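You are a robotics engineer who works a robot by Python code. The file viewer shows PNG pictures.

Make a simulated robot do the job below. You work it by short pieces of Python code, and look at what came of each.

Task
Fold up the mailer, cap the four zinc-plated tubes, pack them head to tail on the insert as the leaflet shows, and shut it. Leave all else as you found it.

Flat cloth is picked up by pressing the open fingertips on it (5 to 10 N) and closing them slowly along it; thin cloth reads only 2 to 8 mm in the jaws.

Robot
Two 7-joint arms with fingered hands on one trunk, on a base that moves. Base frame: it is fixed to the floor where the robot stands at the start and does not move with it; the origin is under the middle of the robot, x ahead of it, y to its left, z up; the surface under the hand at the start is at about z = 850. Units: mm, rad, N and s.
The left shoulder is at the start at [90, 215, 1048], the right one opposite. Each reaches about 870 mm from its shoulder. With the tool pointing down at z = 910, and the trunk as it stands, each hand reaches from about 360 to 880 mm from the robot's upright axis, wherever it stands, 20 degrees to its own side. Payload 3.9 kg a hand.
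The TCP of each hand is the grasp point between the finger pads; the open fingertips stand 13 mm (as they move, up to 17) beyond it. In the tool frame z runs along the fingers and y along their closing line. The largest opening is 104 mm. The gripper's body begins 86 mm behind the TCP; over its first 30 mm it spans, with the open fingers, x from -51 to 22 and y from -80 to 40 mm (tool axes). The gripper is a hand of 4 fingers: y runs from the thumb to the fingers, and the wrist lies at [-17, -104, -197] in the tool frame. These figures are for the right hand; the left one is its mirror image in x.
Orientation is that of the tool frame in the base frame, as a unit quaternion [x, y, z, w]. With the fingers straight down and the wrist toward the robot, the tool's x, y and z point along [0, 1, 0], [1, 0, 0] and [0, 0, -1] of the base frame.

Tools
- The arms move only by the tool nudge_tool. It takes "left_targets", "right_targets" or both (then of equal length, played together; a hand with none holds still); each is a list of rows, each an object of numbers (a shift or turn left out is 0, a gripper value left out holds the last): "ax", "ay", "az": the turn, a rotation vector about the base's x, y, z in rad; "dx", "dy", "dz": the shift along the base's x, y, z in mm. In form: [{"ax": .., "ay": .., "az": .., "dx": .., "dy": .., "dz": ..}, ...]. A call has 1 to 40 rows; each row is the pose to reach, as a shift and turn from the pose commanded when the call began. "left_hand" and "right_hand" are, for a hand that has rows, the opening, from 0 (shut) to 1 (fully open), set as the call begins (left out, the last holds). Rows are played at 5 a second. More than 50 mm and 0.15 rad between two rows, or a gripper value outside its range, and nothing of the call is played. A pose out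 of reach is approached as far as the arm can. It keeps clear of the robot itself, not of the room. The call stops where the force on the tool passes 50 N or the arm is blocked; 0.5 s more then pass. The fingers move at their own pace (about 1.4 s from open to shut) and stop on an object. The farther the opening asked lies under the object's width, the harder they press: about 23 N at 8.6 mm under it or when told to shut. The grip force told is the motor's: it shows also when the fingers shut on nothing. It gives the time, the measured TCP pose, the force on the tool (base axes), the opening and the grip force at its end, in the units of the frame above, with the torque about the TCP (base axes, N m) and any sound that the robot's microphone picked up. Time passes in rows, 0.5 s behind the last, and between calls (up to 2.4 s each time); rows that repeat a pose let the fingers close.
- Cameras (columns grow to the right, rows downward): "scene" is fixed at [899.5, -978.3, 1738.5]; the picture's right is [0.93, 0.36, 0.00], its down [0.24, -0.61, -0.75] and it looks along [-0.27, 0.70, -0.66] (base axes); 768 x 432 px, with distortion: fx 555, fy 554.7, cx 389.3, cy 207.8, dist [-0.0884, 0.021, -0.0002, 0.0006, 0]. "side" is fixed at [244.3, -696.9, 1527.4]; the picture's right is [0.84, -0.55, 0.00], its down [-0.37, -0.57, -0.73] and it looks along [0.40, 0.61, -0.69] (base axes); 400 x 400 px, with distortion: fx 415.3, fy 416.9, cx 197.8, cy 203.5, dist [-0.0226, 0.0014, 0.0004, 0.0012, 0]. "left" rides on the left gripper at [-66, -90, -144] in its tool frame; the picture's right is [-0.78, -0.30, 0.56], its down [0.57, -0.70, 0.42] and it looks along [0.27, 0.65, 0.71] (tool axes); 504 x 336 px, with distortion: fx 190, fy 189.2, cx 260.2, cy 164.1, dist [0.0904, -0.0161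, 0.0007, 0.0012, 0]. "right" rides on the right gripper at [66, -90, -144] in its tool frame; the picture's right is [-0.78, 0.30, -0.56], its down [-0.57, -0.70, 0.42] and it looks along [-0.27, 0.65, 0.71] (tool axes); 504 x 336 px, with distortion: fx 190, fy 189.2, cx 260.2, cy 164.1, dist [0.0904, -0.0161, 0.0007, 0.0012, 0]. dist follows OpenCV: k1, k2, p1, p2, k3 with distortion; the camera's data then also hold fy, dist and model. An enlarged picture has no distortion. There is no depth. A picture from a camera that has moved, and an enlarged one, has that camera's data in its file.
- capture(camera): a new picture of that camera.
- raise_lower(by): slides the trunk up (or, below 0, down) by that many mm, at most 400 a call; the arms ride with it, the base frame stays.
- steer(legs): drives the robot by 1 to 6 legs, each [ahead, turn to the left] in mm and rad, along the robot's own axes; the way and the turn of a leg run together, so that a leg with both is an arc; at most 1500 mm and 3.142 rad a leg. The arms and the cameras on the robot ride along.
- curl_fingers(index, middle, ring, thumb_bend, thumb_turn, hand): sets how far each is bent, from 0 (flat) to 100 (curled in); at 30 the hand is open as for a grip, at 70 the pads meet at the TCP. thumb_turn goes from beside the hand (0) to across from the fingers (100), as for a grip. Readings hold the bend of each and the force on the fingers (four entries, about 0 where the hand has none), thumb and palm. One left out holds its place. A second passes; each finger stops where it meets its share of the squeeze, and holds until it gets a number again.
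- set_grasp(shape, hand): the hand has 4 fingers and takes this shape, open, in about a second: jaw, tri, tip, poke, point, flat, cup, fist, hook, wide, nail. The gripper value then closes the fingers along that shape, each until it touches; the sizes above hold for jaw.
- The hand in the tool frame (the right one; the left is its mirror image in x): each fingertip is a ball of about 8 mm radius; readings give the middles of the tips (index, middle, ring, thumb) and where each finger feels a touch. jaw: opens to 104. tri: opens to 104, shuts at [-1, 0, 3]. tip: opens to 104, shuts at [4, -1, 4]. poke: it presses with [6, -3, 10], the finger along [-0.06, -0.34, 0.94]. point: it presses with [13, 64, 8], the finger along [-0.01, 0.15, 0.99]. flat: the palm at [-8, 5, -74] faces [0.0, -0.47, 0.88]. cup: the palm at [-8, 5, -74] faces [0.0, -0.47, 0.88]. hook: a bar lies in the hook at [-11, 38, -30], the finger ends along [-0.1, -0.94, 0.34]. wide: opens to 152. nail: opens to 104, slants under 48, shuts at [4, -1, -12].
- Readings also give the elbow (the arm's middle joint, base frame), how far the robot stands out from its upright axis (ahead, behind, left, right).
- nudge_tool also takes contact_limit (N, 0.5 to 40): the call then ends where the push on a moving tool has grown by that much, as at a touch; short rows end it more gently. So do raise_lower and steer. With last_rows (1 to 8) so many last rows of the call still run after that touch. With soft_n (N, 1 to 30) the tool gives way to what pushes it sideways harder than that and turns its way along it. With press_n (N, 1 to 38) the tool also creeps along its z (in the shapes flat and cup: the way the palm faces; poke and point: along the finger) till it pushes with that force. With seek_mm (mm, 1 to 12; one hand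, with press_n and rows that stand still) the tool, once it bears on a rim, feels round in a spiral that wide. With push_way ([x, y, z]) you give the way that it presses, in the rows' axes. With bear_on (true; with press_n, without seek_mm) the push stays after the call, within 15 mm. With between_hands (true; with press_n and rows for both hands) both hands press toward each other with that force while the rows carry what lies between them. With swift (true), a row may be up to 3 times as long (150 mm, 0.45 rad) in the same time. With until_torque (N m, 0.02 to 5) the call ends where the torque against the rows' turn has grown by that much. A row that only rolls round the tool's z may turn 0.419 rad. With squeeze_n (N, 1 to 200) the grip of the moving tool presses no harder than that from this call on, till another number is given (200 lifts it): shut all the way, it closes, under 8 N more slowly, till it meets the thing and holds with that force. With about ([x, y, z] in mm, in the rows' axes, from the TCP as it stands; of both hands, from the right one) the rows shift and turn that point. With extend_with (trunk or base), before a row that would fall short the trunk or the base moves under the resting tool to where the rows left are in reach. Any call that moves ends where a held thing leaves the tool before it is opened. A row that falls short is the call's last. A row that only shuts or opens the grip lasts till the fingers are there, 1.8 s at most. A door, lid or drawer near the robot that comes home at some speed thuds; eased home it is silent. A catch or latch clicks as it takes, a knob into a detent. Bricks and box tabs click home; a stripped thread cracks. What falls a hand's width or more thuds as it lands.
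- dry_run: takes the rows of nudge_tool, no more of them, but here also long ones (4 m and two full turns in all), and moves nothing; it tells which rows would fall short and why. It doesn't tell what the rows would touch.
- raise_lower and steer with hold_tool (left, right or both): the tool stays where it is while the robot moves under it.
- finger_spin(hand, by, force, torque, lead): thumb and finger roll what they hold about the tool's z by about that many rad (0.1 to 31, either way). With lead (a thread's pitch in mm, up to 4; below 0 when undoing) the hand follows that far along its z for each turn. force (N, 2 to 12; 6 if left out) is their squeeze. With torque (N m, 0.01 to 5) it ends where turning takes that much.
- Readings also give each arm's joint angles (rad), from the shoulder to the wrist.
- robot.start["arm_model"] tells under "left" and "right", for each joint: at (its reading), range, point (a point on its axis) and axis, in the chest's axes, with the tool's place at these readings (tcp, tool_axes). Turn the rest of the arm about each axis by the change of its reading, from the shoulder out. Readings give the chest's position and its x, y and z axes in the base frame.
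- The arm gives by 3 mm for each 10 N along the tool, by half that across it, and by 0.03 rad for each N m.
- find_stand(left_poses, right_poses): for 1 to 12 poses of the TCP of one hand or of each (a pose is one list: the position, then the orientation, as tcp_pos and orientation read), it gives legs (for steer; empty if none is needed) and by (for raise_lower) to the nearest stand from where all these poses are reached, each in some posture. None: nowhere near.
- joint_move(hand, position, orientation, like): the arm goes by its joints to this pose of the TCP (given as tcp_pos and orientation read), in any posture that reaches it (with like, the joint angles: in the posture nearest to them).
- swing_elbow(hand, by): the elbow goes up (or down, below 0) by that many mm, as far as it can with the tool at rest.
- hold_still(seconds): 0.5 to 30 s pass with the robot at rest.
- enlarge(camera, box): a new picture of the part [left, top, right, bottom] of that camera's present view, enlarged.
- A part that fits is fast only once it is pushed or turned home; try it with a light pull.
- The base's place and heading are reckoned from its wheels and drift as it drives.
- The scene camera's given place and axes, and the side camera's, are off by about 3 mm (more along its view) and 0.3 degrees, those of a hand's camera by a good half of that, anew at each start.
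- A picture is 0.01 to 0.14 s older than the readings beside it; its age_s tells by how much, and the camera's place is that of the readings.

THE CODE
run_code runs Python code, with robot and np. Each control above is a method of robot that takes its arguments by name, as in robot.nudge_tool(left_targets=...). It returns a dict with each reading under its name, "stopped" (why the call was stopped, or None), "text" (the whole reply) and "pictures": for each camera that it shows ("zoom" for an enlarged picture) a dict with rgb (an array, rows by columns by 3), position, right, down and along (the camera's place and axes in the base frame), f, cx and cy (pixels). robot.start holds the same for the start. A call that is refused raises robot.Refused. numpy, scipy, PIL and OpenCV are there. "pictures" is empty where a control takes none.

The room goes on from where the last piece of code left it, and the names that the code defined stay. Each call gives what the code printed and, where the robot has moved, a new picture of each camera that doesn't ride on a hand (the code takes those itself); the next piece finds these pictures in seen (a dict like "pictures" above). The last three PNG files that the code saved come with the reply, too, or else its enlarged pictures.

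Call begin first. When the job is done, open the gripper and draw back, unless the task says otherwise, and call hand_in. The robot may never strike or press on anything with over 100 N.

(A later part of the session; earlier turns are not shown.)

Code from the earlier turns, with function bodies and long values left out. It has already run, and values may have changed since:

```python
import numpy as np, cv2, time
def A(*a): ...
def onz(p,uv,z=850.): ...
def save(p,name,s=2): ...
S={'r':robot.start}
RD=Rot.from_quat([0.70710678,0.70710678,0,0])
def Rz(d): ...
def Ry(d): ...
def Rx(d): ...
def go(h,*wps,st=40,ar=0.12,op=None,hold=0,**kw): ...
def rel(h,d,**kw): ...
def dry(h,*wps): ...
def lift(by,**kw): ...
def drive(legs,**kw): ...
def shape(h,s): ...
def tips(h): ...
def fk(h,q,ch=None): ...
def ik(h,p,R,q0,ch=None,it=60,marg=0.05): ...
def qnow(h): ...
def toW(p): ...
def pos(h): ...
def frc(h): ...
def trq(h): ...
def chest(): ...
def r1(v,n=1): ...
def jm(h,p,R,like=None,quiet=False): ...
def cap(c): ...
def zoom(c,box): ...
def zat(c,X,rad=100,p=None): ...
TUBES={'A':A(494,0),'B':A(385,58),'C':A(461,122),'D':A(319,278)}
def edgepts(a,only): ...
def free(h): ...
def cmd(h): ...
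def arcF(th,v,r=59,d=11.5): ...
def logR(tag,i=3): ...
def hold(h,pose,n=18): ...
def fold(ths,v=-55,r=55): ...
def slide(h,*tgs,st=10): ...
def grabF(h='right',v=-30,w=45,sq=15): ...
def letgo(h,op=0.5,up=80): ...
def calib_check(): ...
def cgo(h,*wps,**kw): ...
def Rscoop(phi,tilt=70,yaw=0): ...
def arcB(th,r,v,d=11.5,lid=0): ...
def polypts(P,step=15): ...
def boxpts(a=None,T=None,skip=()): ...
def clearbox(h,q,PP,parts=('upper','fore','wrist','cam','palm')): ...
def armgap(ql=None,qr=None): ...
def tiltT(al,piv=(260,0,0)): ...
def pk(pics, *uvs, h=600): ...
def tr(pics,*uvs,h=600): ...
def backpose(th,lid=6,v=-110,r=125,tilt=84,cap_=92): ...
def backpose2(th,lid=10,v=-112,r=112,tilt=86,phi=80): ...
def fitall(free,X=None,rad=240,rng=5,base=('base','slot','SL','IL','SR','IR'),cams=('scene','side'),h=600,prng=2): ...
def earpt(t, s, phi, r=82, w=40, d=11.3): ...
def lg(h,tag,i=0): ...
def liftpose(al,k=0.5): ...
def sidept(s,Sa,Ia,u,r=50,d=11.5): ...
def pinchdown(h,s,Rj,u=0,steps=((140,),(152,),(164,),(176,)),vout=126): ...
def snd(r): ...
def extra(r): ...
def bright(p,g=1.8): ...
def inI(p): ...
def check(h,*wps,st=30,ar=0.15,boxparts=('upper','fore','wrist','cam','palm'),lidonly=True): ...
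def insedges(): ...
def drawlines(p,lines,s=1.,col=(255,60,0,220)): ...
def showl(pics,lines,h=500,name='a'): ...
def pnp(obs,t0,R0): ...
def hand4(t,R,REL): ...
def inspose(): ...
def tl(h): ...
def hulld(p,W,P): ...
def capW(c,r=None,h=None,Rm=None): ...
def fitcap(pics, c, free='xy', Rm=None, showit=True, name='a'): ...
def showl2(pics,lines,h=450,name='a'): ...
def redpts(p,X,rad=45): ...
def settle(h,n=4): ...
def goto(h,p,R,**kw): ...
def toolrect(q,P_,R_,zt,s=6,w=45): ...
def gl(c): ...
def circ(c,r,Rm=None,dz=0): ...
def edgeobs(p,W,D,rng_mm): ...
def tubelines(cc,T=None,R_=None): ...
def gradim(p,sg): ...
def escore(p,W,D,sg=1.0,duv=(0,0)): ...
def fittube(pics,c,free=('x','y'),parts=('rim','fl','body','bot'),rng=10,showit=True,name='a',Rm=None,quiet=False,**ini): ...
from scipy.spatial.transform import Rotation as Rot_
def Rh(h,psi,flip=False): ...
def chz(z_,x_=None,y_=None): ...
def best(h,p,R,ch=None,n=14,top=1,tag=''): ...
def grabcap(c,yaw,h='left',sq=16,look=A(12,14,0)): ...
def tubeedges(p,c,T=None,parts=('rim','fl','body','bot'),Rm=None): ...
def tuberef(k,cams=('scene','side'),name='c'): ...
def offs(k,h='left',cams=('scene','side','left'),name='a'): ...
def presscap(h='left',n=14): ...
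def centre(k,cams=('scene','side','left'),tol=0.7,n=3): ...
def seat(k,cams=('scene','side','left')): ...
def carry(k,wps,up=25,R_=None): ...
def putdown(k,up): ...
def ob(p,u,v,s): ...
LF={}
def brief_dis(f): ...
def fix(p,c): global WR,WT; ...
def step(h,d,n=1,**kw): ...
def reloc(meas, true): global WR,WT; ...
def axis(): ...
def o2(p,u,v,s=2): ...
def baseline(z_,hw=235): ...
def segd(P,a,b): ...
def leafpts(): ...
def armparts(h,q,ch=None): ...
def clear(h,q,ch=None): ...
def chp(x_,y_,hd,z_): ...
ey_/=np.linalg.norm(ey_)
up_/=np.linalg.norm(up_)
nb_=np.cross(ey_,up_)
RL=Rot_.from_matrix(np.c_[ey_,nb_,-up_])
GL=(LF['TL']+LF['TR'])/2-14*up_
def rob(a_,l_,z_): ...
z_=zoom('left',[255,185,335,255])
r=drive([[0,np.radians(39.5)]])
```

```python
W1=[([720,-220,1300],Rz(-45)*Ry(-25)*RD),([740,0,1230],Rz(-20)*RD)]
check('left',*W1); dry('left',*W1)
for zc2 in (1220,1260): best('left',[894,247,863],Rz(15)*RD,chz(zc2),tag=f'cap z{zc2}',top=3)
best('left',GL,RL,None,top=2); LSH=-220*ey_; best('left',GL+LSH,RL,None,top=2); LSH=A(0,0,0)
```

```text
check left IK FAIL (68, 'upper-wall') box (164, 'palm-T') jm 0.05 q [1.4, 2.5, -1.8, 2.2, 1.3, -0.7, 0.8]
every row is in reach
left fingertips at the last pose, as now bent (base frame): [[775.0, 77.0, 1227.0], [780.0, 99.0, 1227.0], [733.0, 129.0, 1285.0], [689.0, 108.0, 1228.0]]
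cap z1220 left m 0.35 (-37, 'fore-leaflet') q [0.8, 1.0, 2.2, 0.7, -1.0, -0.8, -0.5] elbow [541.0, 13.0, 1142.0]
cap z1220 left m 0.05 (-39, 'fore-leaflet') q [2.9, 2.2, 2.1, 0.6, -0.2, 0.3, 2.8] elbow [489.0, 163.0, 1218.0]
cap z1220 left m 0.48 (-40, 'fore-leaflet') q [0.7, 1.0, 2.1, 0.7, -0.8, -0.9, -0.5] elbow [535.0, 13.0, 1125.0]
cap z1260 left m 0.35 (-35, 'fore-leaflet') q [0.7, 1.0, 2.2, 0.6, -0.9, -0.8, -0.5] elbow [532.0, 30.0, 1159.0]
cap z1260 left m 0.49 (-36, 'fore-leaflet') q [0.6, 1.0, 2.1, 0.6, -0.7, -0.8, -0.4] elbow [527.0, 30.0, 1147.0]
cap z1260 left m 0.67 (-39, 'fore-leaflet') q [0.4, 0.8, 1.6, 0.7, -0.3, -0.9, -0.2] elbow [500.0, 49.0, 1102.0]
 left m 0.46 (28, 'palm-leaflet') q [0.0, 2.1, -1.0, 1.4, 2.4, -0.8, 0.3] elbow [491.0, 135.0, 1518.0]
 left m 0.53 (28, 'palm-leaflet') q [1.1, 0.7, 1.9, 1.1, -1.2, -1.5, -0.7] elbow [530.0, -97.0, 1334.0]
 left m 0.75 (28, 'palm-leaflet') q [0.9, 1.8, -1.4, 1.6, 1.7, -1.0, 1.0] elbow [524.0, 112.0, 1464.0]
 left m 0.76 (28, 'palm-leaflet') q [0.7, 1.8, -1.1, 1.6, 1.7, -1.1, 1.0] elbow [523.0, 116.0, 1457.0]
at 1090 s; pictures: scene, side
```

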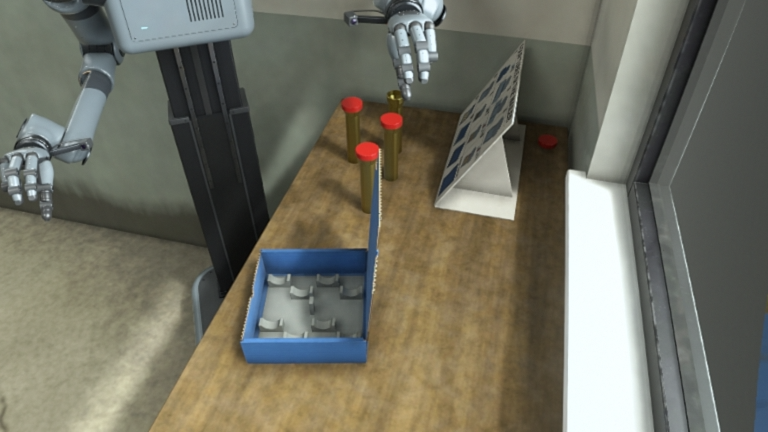

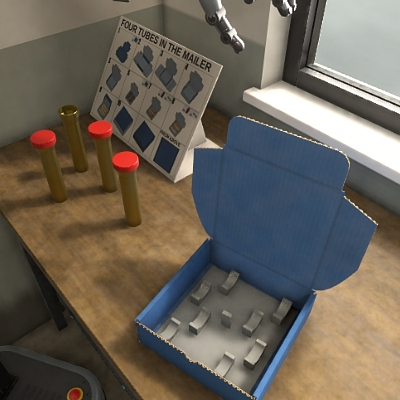

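```python
W1=[([750,-230,1300],Rz(-45)*Ry(-25)*RD),([790,-30,1230],Rz(-20)*RD)]
dry('left',*W1)
go('left',*W1,st=30); settle('left'); print(r1(qnow('left'),1),r1(toW(S['r']['left_elbow'])))
pl_=cap('left'); LL=[np.array([LF['TL'],LF['TR'],LF['BR'],LF['BL'],LF['TL']])]+[l for k in TUBES for l in tubelines(np.r_[TUBES[k],850])]+[circ(A(894.4,247.3,864),26)]
showl2([pl_],LL,h=800)
zs2=zat('scene',pos('left'),120); zd2=zat('side',pos('left'),120)
showl2([zs2,zd2],[circ(t_,8,Rx(60)) for t_ in tips('left')],name='b')
```

```text
every row is in reach
left fingertips at the last pose, as now bent (base frame): [[829.0, 54.0, 1227.0], [833.0, 76.0, 1227.0], [787.0, 105.0, 1285.0], [742.0, 85.0, 1228.0]]
t 1094.3 stopped: None
  left p [791.2, -31.6, 1232.9] y [0.94, -0.34, -0.0] z [-0.0, 0.0, -1.0] F [-0.6, 0.4, -1.1] op 75.4 g 0.1 ff [0.1, 0.0, 0.0, 0.0, 0.1, 0.1]
   stops so far : 1
[0.0, 2.6, -1.1, 1.9, 0.3, 0.2, 2.3] [417.6, 95.4, 1623.7]
at 1095 s; pictures: scene, side, a.png, b.png
```

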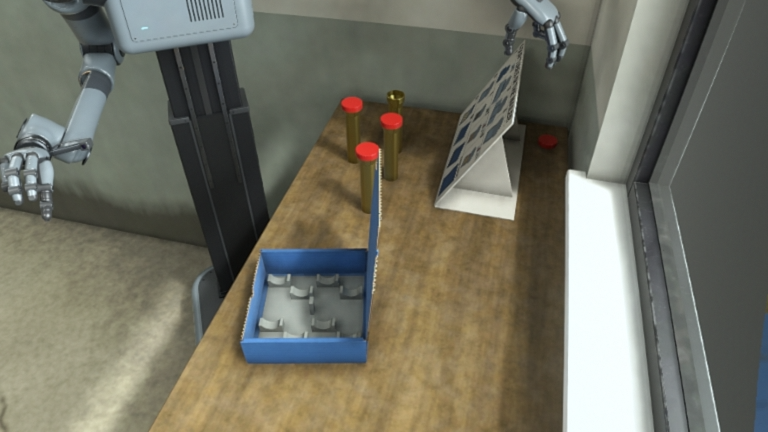

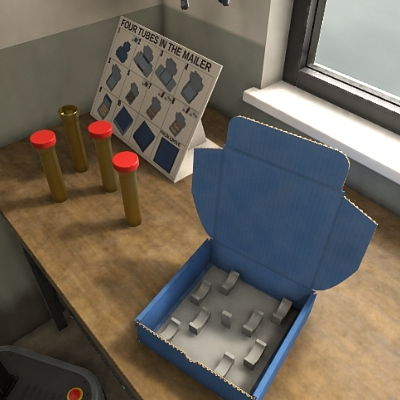

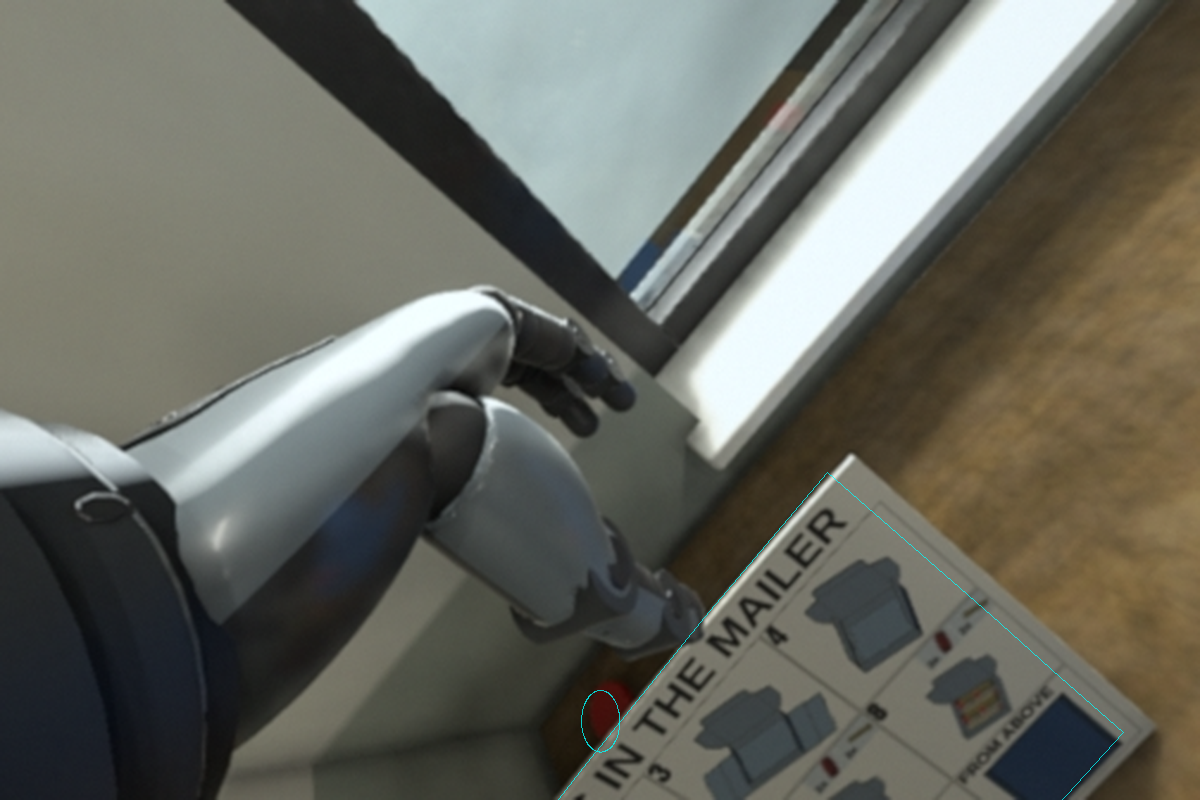

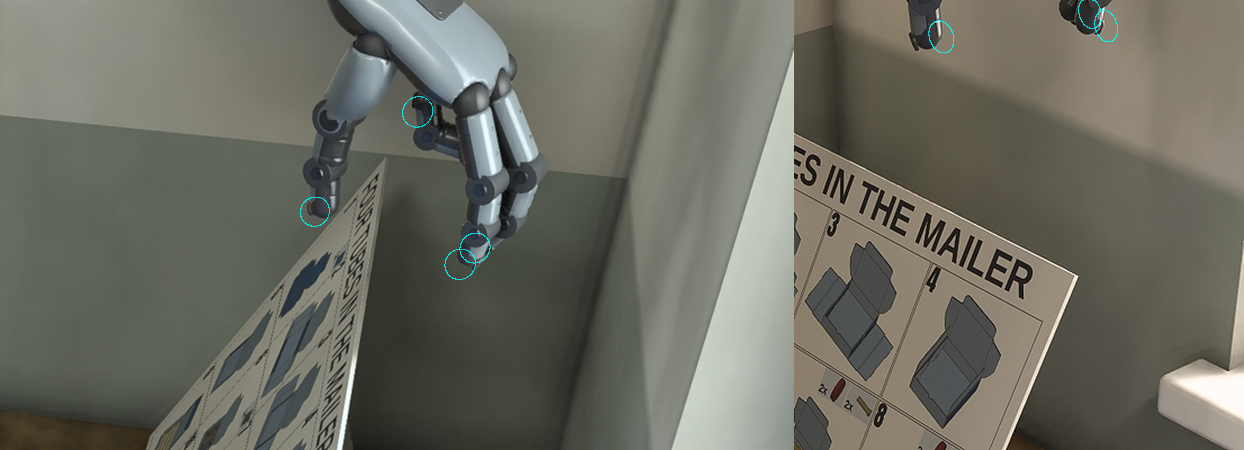

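```python
s_=800/336
m1=onz(pl_,o2(pl_,850,455,s_),1114.4); m2=onz(pl_,o2(pl_,1155,728,s_),851)
xc=fitcap([zat('left',A(897,230,857),60)],[897,230,850],'xy',name='c')
print(r1(m1-LF['TR']),r1(m2-LF['BR']),r1(xc[:2]-[894.4,247.3]))
reloc([m1,m2,xc[:3]],[LF['TR'],LF['BR'],A(894.4,247.3,850)]); print(axis())
shape('left','jaw')
W1=[([810,60,1200],Ry(12)*RD),(GL+70*up_,RL)]
check('left',*W1); dry('left',*W1)
```

```text
cap [892.9, 233.0, 850.0, 26.0, 14.3, 0.0, 0.0] inl 0.67
[-2.8, -14.3, -0.0] [-7.8, -14.5, 0.1] [-1.5, -14.3]
reloc turn 0.42 shift at mean [4.1, 14.4] res [[2.1, 0.2], [-2.9, -1.1], [0.9, 1.0]]
(array([ 34.4, -30.6]), np.float64(-58.65317678011054))
jaw [[-12.0, 57.5, 3.0], [11.1, 60.1, 3.9], [34.0, 49.5, 2.5], [-0.3, -59.8, 0.8]] [31.0, 30.0, 37.0, 35.0, 98.0]
check left ok (53, 'palm-back') box (356, 'cam-T') jm 0.05 q [-0.6, 2.2, -0.8, 1.1, -0.1, 0.9, 2.9]
every row is in reach
left fingertips at the last pose, as now bent (base frame): [[836.0, 201.0, 1130.0], [835.0, 224.0, 1128.0], [828.0, 247.0, 1132.0], [734.0, 203.0, 1190.0]]
at 1096 s; pictures: scene, side, c.png
```

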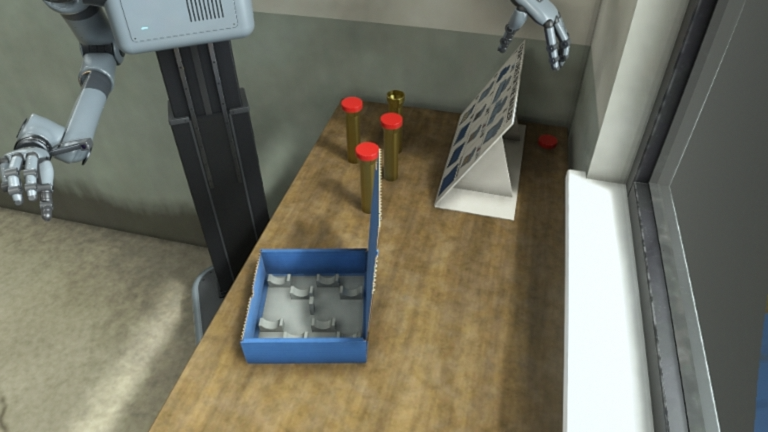

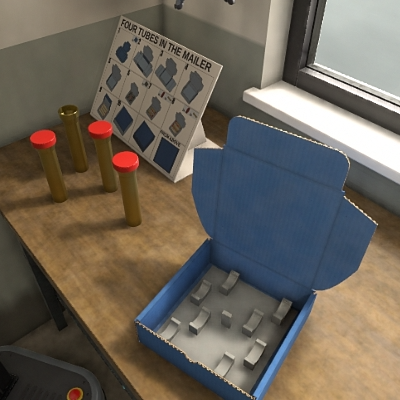

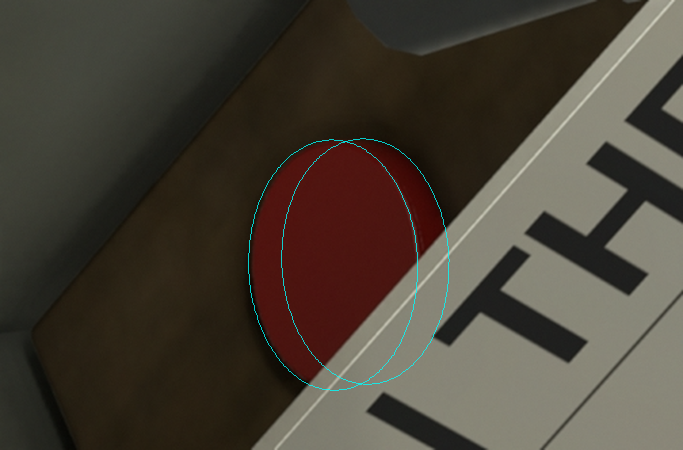

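```python
dry('left',*W1,(GL,RL),(GL-225*ey_,RL),(GL-225*ey_+70*up_,RL))
def jcheck(h,q1,n=15):
    q0=qnow(h); w=(1e9,''); dev=0; p0=fk(h,q0)[0]; p1=fk(h,q1)[0]; zmin=1e9
    for t in np.linspace(0,1,n):
        q=q0+(q1-q0)*t; c=clear(h,q); w=min(w,c); p=fk(h,q)[0]; dev=max(dev,segd(p[None],p0,p1+1e-6)[0]); zmin=min(zmin,p[2])
    print('joint path',w,'dev',round(dev),'zmin',round(zmin))
Pq=(A(800,40,1220),Ry(12)*RD)
q1,ok=ik('left',*Pq,A(0.6,2.2,-1.4,1.7,2.0,-0.6,0.5)); print(ok,r1(q1,2),r1(fk('left',q1)[2][3])); jcheck('left',q1)
```

```text
left hand would fall short: row 4, 5 (row 4: joint 2, 7 at its end (1 is at the shoulder); short by 44.0 mm and 0.0 rad; another posture of the arm reaches the last pose; with extend_with the robot looks for a place from which the rows are in reach)
left fingertips at the last pose, as now bent (base frame): [[860.0, -22.0, 1131.0], [859.0, 1.0, 1129.0], [853.0, 23.0, 1133.0], [758.0, -21.0, 1190.0]]
True [0.58, 2.35, -1.19, 1.84, 1.82, -0.73, 0.88] [435.5, 176.8, 1568.5]
joint path (42, 'palm-back') dev 94 zmin 1220
at 1096 s; pictures: scene, side
```

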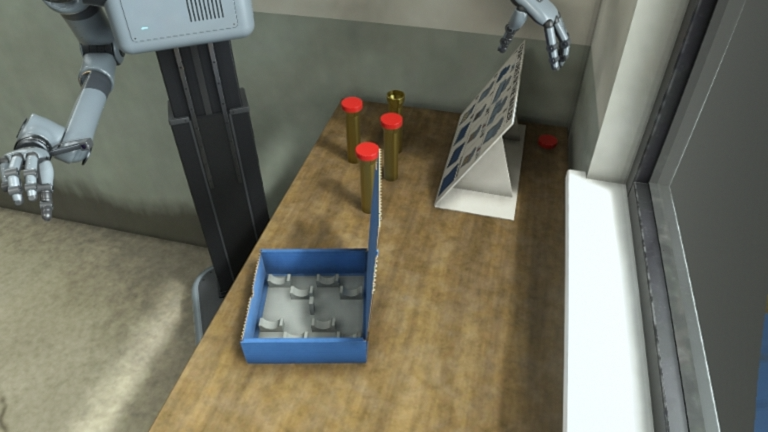

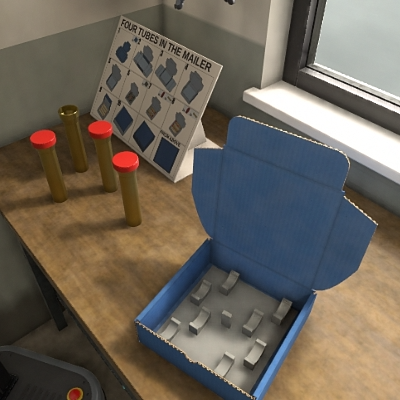

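```python
def jmq(h,q1):
    p,Rm,J=fk(h,q1); jcheck(h,q1); r=jm(h,p,Rot_.from_matrix(Rm),like=[float(x) for x in q1],quiet=True); settle(h); print('q',r1(qnow(h),2),r1(pos(h)),S['r']['stopped']); return r
q0=qnow('left'); print(r1(q0,2))
qa=q0.copy(); qa[1]=min(qa[1],2.45); qa[5]=-0.12; s57=q0[4]+q0[6]; qa[4]=1.7; qa[6]=s57-1.7
print(r1(fk('left',qa)[0])); jcheck('left',qa)
```

```text
[0.01, 2.56, -1.1, 1.87, 0.34, 0.19, 2.27]
[823.2, 94.0, 1188.0]
joint path (62, 'palm-back') dev 35 zmin 1188
at 1096 s; pictures: none, as the robot has not moved
```

```python
p_,Rm_,_=fk('left',qa); qb,ok=ik('left',A(800,60,1215),Rot_.from_matrix(Rm_),qa); print(ok,r1(qb,2))
jmq('left',qb)
W1=[([810,90,1195],Ry(15)*RD),(GL+70*up_,RL)]
check('left',*W1,(GL,RL)); dry('left',*W1,(GL,RL),(GL-225*ey_,RL),(GL-225*ey_+70*up_,RL))
```

```text
True [0.23, 2.52, -1.16, 2.01, 1.53, -0.26, 1.04]
joint path (77, 'palm-back') dev 39 zmin 1215
q [0.24, 2.51, -1.17, 2.0, 1.53, -0.27, 1.04] [801.6, 61.1, 1214.0] None
check left ok (28, 'palm-leaflet') box (1000000000.0, '') jm 0.11 q [0.4, 2.1, -1.3, 1.5, 2.2, -0.8, 0.4]
every row is in reach
left fingertips at the last pose, as now bent (base frame): [[861.0, -24.0, 1132.0], [859.0, -1.0, 1131.0], [858.0, 23.0, 1133.0], [758.0, -24.0, 1193.0]]
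at 1099 s; pictures: scene, side
```

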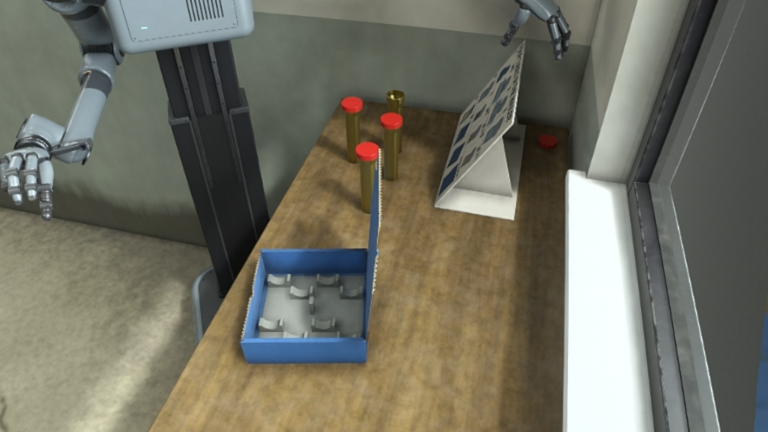

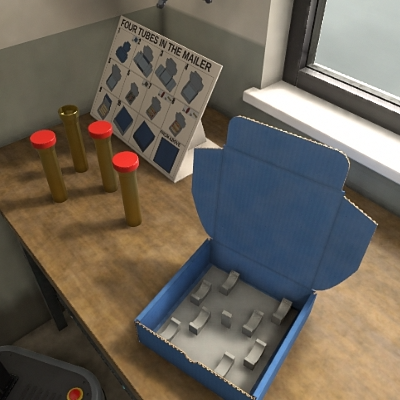

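```python
GL=(LF['TL']+LF['TR'])/2-18*up_+2*nb_-5*ey_
cgo('left',*W1,(GL+40*up_,RL),op=0.55,st=20,quiet=True); settle('left'); print(r1(pos('left')-(GL+40*up_)),r1(qnow('left'),1))
LL=[np.array([LF['TL'],LF['TR'],LF['BR'],LF['BL'],LF['TL']])]
showl2([zat('left',pos('left'),110),zat('scene',pos('left'),100),zat('side',pos('left'),100)],LL+[circ(t_,8,Rx(60)) for t_ in tips('left')],name='a')
```

```text
check left ok (53, 'palm-back') box (1000000000.0, '') jm 0.11 q [0.4, 2.1, -1.2, 1.4, 2.2, -0.9, 0.4]
[-1.3, -0.5, 0.7] [0.5, 2.1, -1.2, 1.4, 2.2, -0.9, 0.4]
at 1102 s; pictures: scene, side, a.png
```

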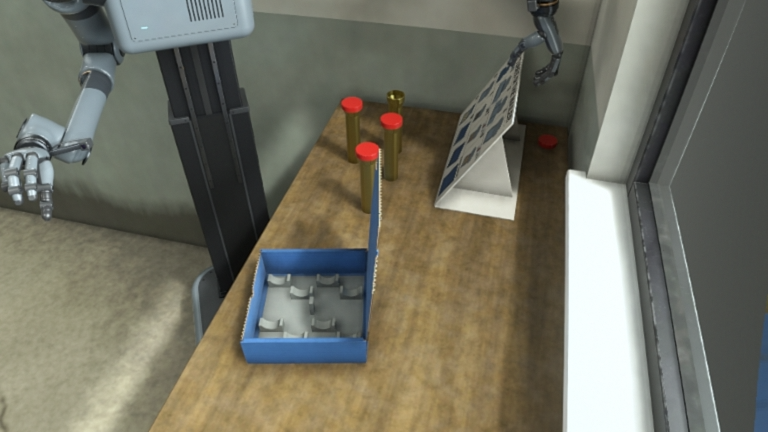

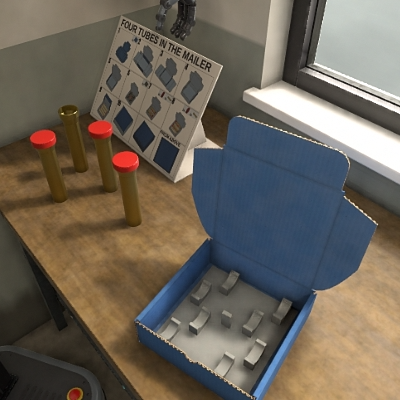

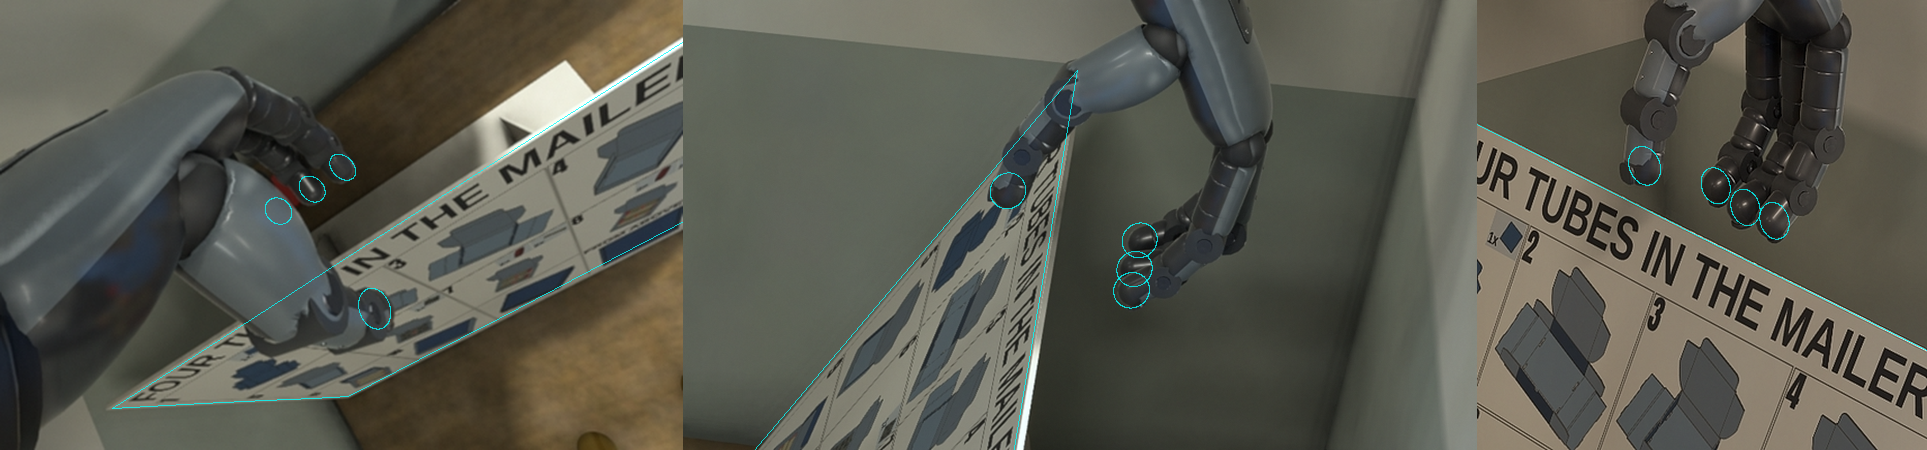

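```python
LREF=[zat('scene',A(740,60,960),300),zat('side',A(740,60,970),300)]
cgo('left',(GL,RL),st=10,quiet=True); settle('left'); print(r1(pos('left')-GL))
go('left',None,hold=7,op=0.0,squeeze_n=15,quiet=True); print(S['r']['left_opening'],S['r']['left_finger forces'],r1(frc('left')),r1(trq('left'),2),S['r']['left_touch'])
PG0=pos('left').copy()
r=step('left',-40*ey_*[1,1,0]+[0,0,0.5],8,contact_limit=8); print(r['stopped'],r1(pos('left')-PG0),r1(frc('left')),r1(trq('left'),2),S['r']['left_finger forces'],extra(r))
def showleaf(sh,name='a'):
    LL=[np.array([LF['TL'],LF['TR'],LF['BR'],LF['BL'],LF['TL']])+sh]
    showl2([zat('scene',A(740,20,960),330),zat('side',A(740,20,970),330)],LL,h=600,name=name)
showleaf(pos('left')-PG0)
```

```text
check left ok (25, 'palm-leaflet') box (1000000000.0, '') jm 0.49 q [0.4, 2.1, -1.3, 1.5, 2.2, -0.8, 0.4]
[0.6, -0.0, 0.5]
0.0 [7.0, 4.9, 2.3, 0.1, 13.6, 0.0] [0.2, 0.8, -0.7] [-0.06, 0.02, -0.06] [[-7.4, -1.7, 3.1], [11.2, -1.5, 4.6], [29.4, -1.9, 1.3], [0.7, -5.9, 2.9]]
None [-2.2, -40.4, 1.0] [-0.8, -0.6, -0.8] [-0.06, -0.03, -0.05] [7.1, 4.9, 2.4, 0.0, 13.5, 0.0] {'stops so far': 1}
at 1109 s; pictures: scene, side, a.png
```

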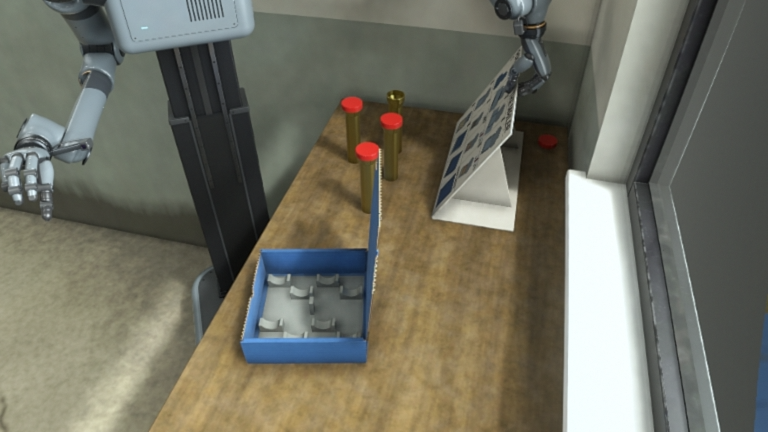

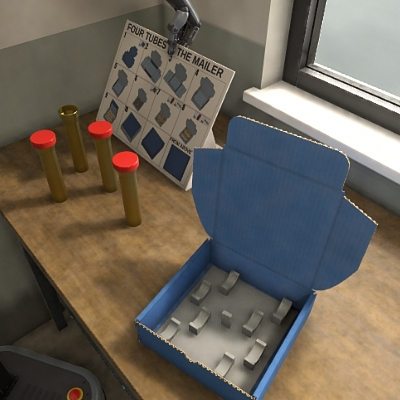

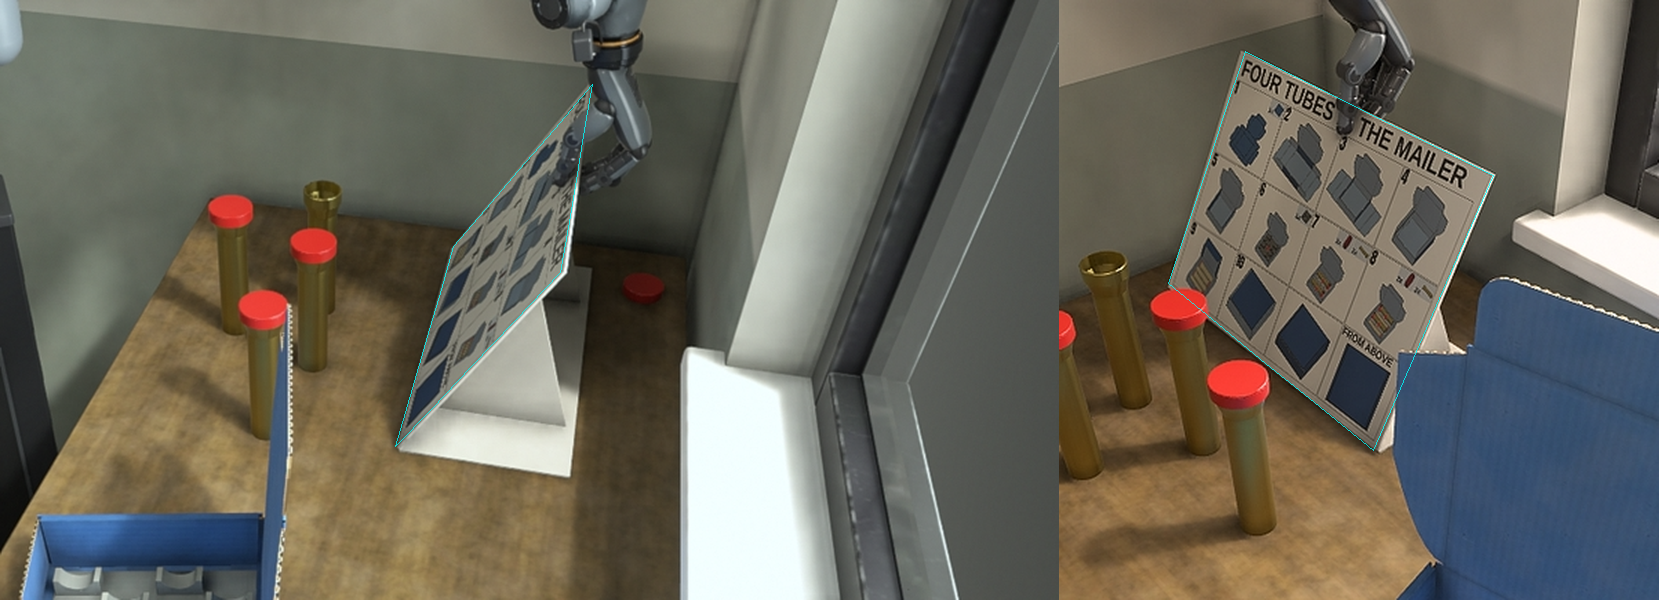

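```python
r=step('left',[0,-200,0],30,contact_limit=8); print(r['stopped'],r1(pos('left')-PG0),r1(frc('left')),r1(trq('left'),2),S['r']['left_finger forces'],extra(r))
PG1=pos('left').copy(); LSH=(PG1-PG0)*[1,1,0]
go('left',None,hold=5,op=0.5,quiet=True)
cgo('left',(PG1+75*up_,RL),st=15,quiet=True); settle('left')
showleaf(LSH)
for zc2 in (1220,1270): 
    for yw in (5,20): best('left',[892,247,863],Rz(yw)*RD,chz(zc2),tag=f'cap z{zc2} {yw}',top=2)
```

```text
None [0.1, -240.8, 1.6] [0.1, 0.4, 0.4] [-0.06, -0.0, -0.08] [6.7, 5.3, 2.1, 0.1, 13.2, 0.1] {'stops so far': 1}
check left ok (49, 'palm-leaflet') box (253, 'cam-T') jm 0.7 q [0.7, 1.7, -0.9, 1.4, 1.7, -1.3, 0.9]
cap z1220 5 left m 0.32 (8, 'palm-back') q [0.1, 1.8, -1.3, 1.0, 2.5, -0.2, 0.1] elbow [515.0, 160.0, 1261.0]
cap z1220 5 left m 0.21 (7, 'palm-back') q [2.8, 2.2, 2.3, 0.7, -0.0, 0.3, 2.4] elbow [487.0, 183.0, 1220.0]
cap z1220 20 left m 0.73 (12, 'palm-back') q [0.1, 1.8, -1.4, 1.2, 1.5, -0.2, 1.4] elbow [511.0, 163.0, 1269.0]
cap z1220 20 left m 0.27 (12, 'palm-back') q [-0.6, 1.4, 0.2, 0.7, -1.7, 0.6, -2.7] elbow [467.0, 226.0, 1178.0]
cap z1270 5 left m 0.73 (8, 'palm-back') q [0.3, 0.8, 1.5, 0.8, 0.0, -1.0, -0.4] elbow [492.0, 73.0, 1099.0]
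cap z1270 5 left m 0.85 (7, 'palm-back') q [-0.2, 1.6, -0.8, 1.0, 2.0, -0.2, 0.4] elbow [505.0, 181.0, 1259.0]
cap z1270 20 left m 0.88 (12, 'palm-back') q [0.1, 1.7, -1.4, 1.1, 1.3, -0.1, 1.5] elbow [516.0, 164.0, 1275.0]
cap z1270 20 left m 0.15 (12, 'palm-back') q [-0.4, 1.1, 0.5, 0.6, -2.0, 0.7, -2.9] elbow [463.0, 206.0, 1166.0]
at 1123 s; pictures: scene, side, a.png
```

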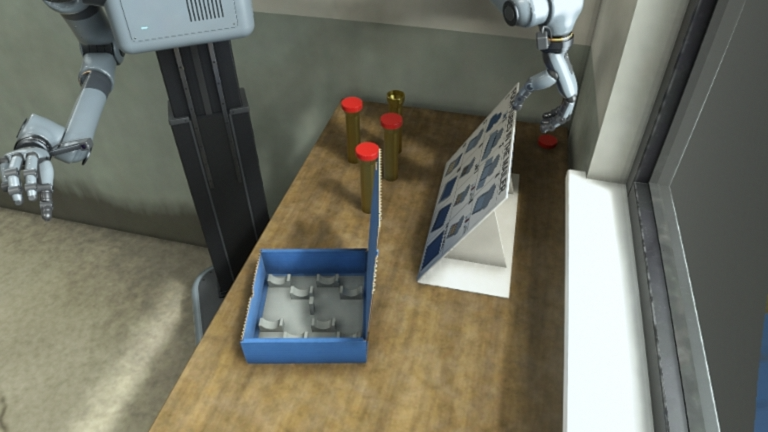

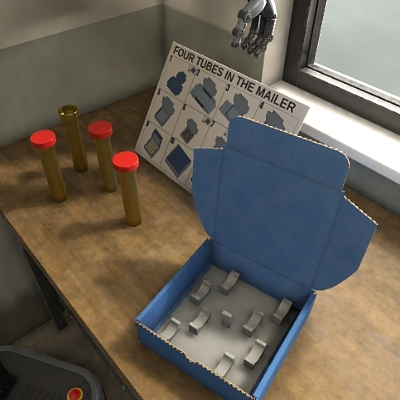

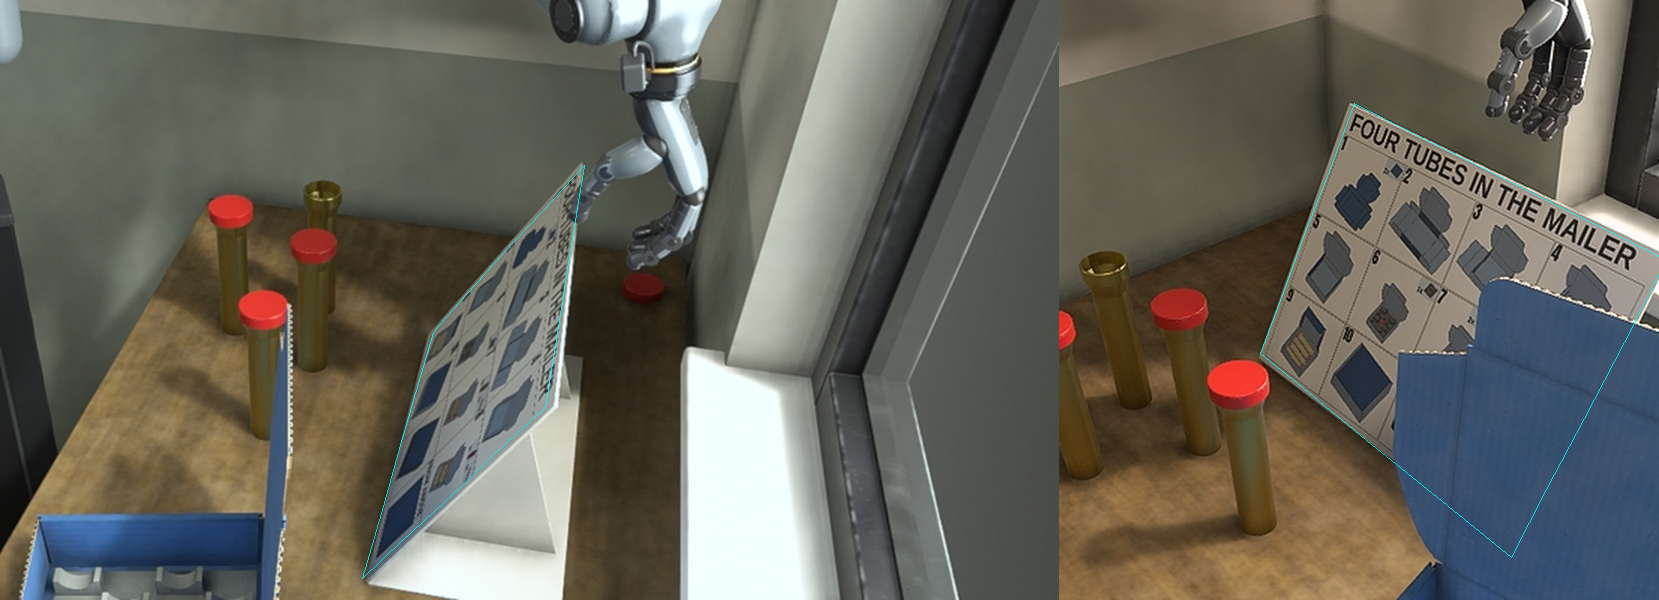

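```python
Rk=Rz(18)*RD
W1=[([820,60,1200],Ry(15)*RD),([850,240,1160],Rk)]
dry('left',*W1); cgo('left',*W1,st=25,quiet=True)
shape('left','tri'); go('left',None,hold=3,op=0.68,quiet=True)
print(r1(qnow('left'),1),r1(toW(S['r']['left_elbow'])),clear('left',qnow('left'),chz(chest()[0][2]-125)))
lift(-125); settle('left')
check('left',([880,247,930],Rk),([892,247,863],Rk)); dry('left',([880,247,930],Rk),([892,247,860],Rk))
save(cap('left'),'b',2); x4=fitcap([zat('left',A(894,247,857),55)],[894,247,850],'xy')
```

```text
every row is in reach
left fingertips at the last pose, as now bent (base frame): [[843.0, 339.0, 1157.0], [835.0, 359.0, 1157.0], [826.0, 378.0, 1161.0], [777.0, 319.0, 1159.0]]
check left ok (50, 'palm-back') box (304, 'cam-T') jm 0.26 q [0.2, 2.3, -1.4, 1.6, 1.7, -0.2, 1.1]
tri [[-12.3, 59.7, 1.9], [10.8, 59.1, 4.1], [29.3, -6.8, -49.2], [-0.3, -59.1, 0.9]] [30.0, 30.0, 92.0, 36.0, 98.0]
[0.3, 2.3, -1.5, 1.6, 1.7, -0.2, 1.2] [457.5, 164.8, 1553.2] (54, 'palm-back')
t 1132.2 stopped: None
  left p [849.2, 238.2, 1034.6] y [0.95, 0.31, -0.0] z [-0.0, -0.0, -1.0] F [-1.1, -0.5, 0.2] op 70.0 g 0.1 ff [0.1, 0.1, 0.1, 0.0, 0.0, 0.0]
  right p [5.4, -558.2, 1004.2] y [0.27, -0.41, 0.87] z [0.47, -0.73, -0.5] F [0.4, 0.3, 0.6] op 72.2 g 0.0 ff [0.0, 0.1, 0.0, 0.1, 0.0, 0.0]
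   stops so far : 1
[34.7, -36.0, 1271.5]
check left ok (11, 'palm-back') box (1000000000.0, '') jm 0.38 q [0.2, 1.7, -1.5, 1.1, 1.3, -0.1, 1.6]
every row is in reach
left fingertips at the last pose, as now bent (base frame): [[894.0, 357.0, 856.0], [885.0, 377.0, 856.0], [832.0, 372.0, 914.0], [811.0, 330.0, 857.0]]
cap [893.6, 250.1, 850.0, 26.0, 14.3, 0.0, 0.0] inl 0.95
at 1133 s; pictures: scene, side, b.png, a.png
```

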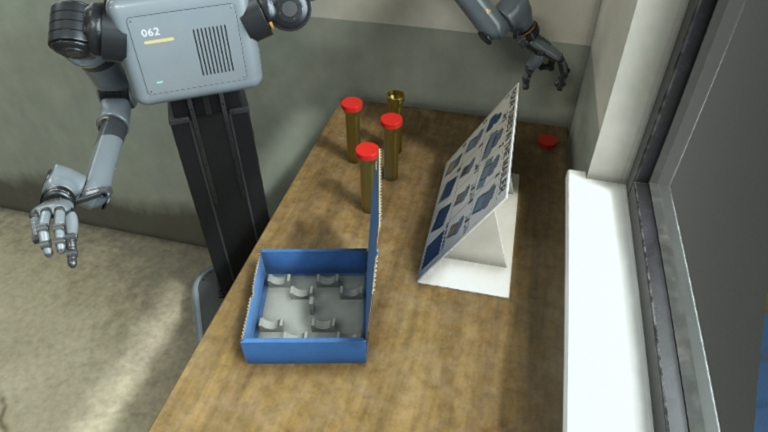

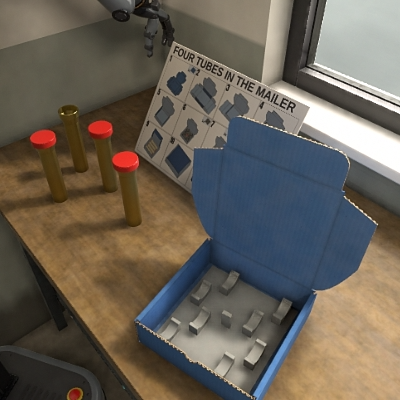

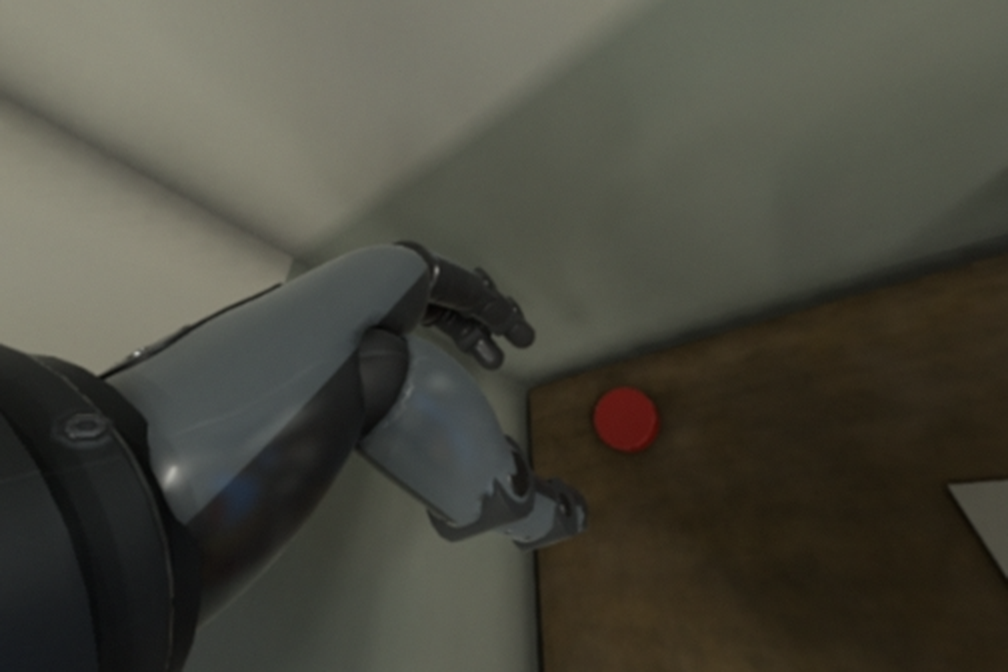

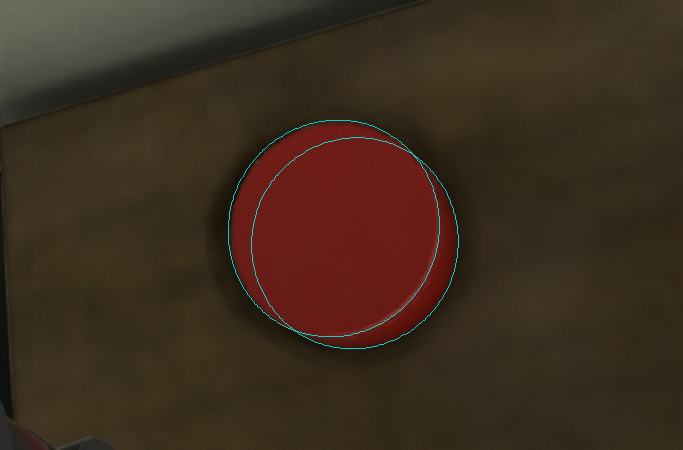

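```python
c4=x4[:3].copy()
go('left',(c4+[-12,6,70],Rk),st=25,quiet=True); settle('left')
x4=fitcap([zat('left',c4+[0,0,8],55)],c4,'xy'); c4=x4[:3].copy()
r=go('left',(c4+[-1.5,0,35],Rk),st=6,contact_limit=3,quiet=True); settle('left'); print(r['stopped'],r1(pos('left')-c4))
if r['stopped'] is None:
    go('left',(c4+[-1,0,6],Rk),st=4,contact_limit=2.5,quiet=True); print('down',r1(pos('left')-c4),r1(tips('left')[:,2]),S['r']['stopped'] is not None,S['r'].get('left_touch'))
    if pos('left')[2]<866:
        rel('left',[0,0,1.0],quiet=True)
        go('left',None,hold=6,op=0.0,squeeze_n=16,quiet=True); zc=pos('left')[2]-850
        print('grip',r1(pos('left')-c4),S['r']['left_opening'],S['r']['left_finger forces'],S['r']['left_touch'])
        rel('left',[0,0,25],st=10,quiet=True); settle('left'); print(S['r']['left_opening'],S['r']['left_finger forces'])
save(zat('scene',c4+[0,0,60],110),'b',1.2); print(r1(qnow('left'),1))
```

```text
cap [894.2, 249.5, 850.0, 26.0, 14.3, 0.0, 0.0] inl 0.98
None [1.2, 1.0, 37.3]
down [-2.4, -1.3, 13.3] [859.4, 859.6, 917.1, 860.1] True [None, [9.4, 42.8, 13.3], None, None]
grip [-4.0, -1.8, 12.8] 43.2 [7.6, 7.9, 0.0, 0.1, 15.3, 0.0] [[-6.5, 24.0, 4.3], [9.9, 23.7, 3.9], None, [-0.4, -26.2, 2.8]]
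43.2 [7.5, 8.0, 0.1, 0.0, 15.4, 0.1]
[0.2, 1.8, -1.5, 1.1, 1.5, -0.1, 1.4]
at 1146 s; pictures: scene, side, a.png, b.png
```

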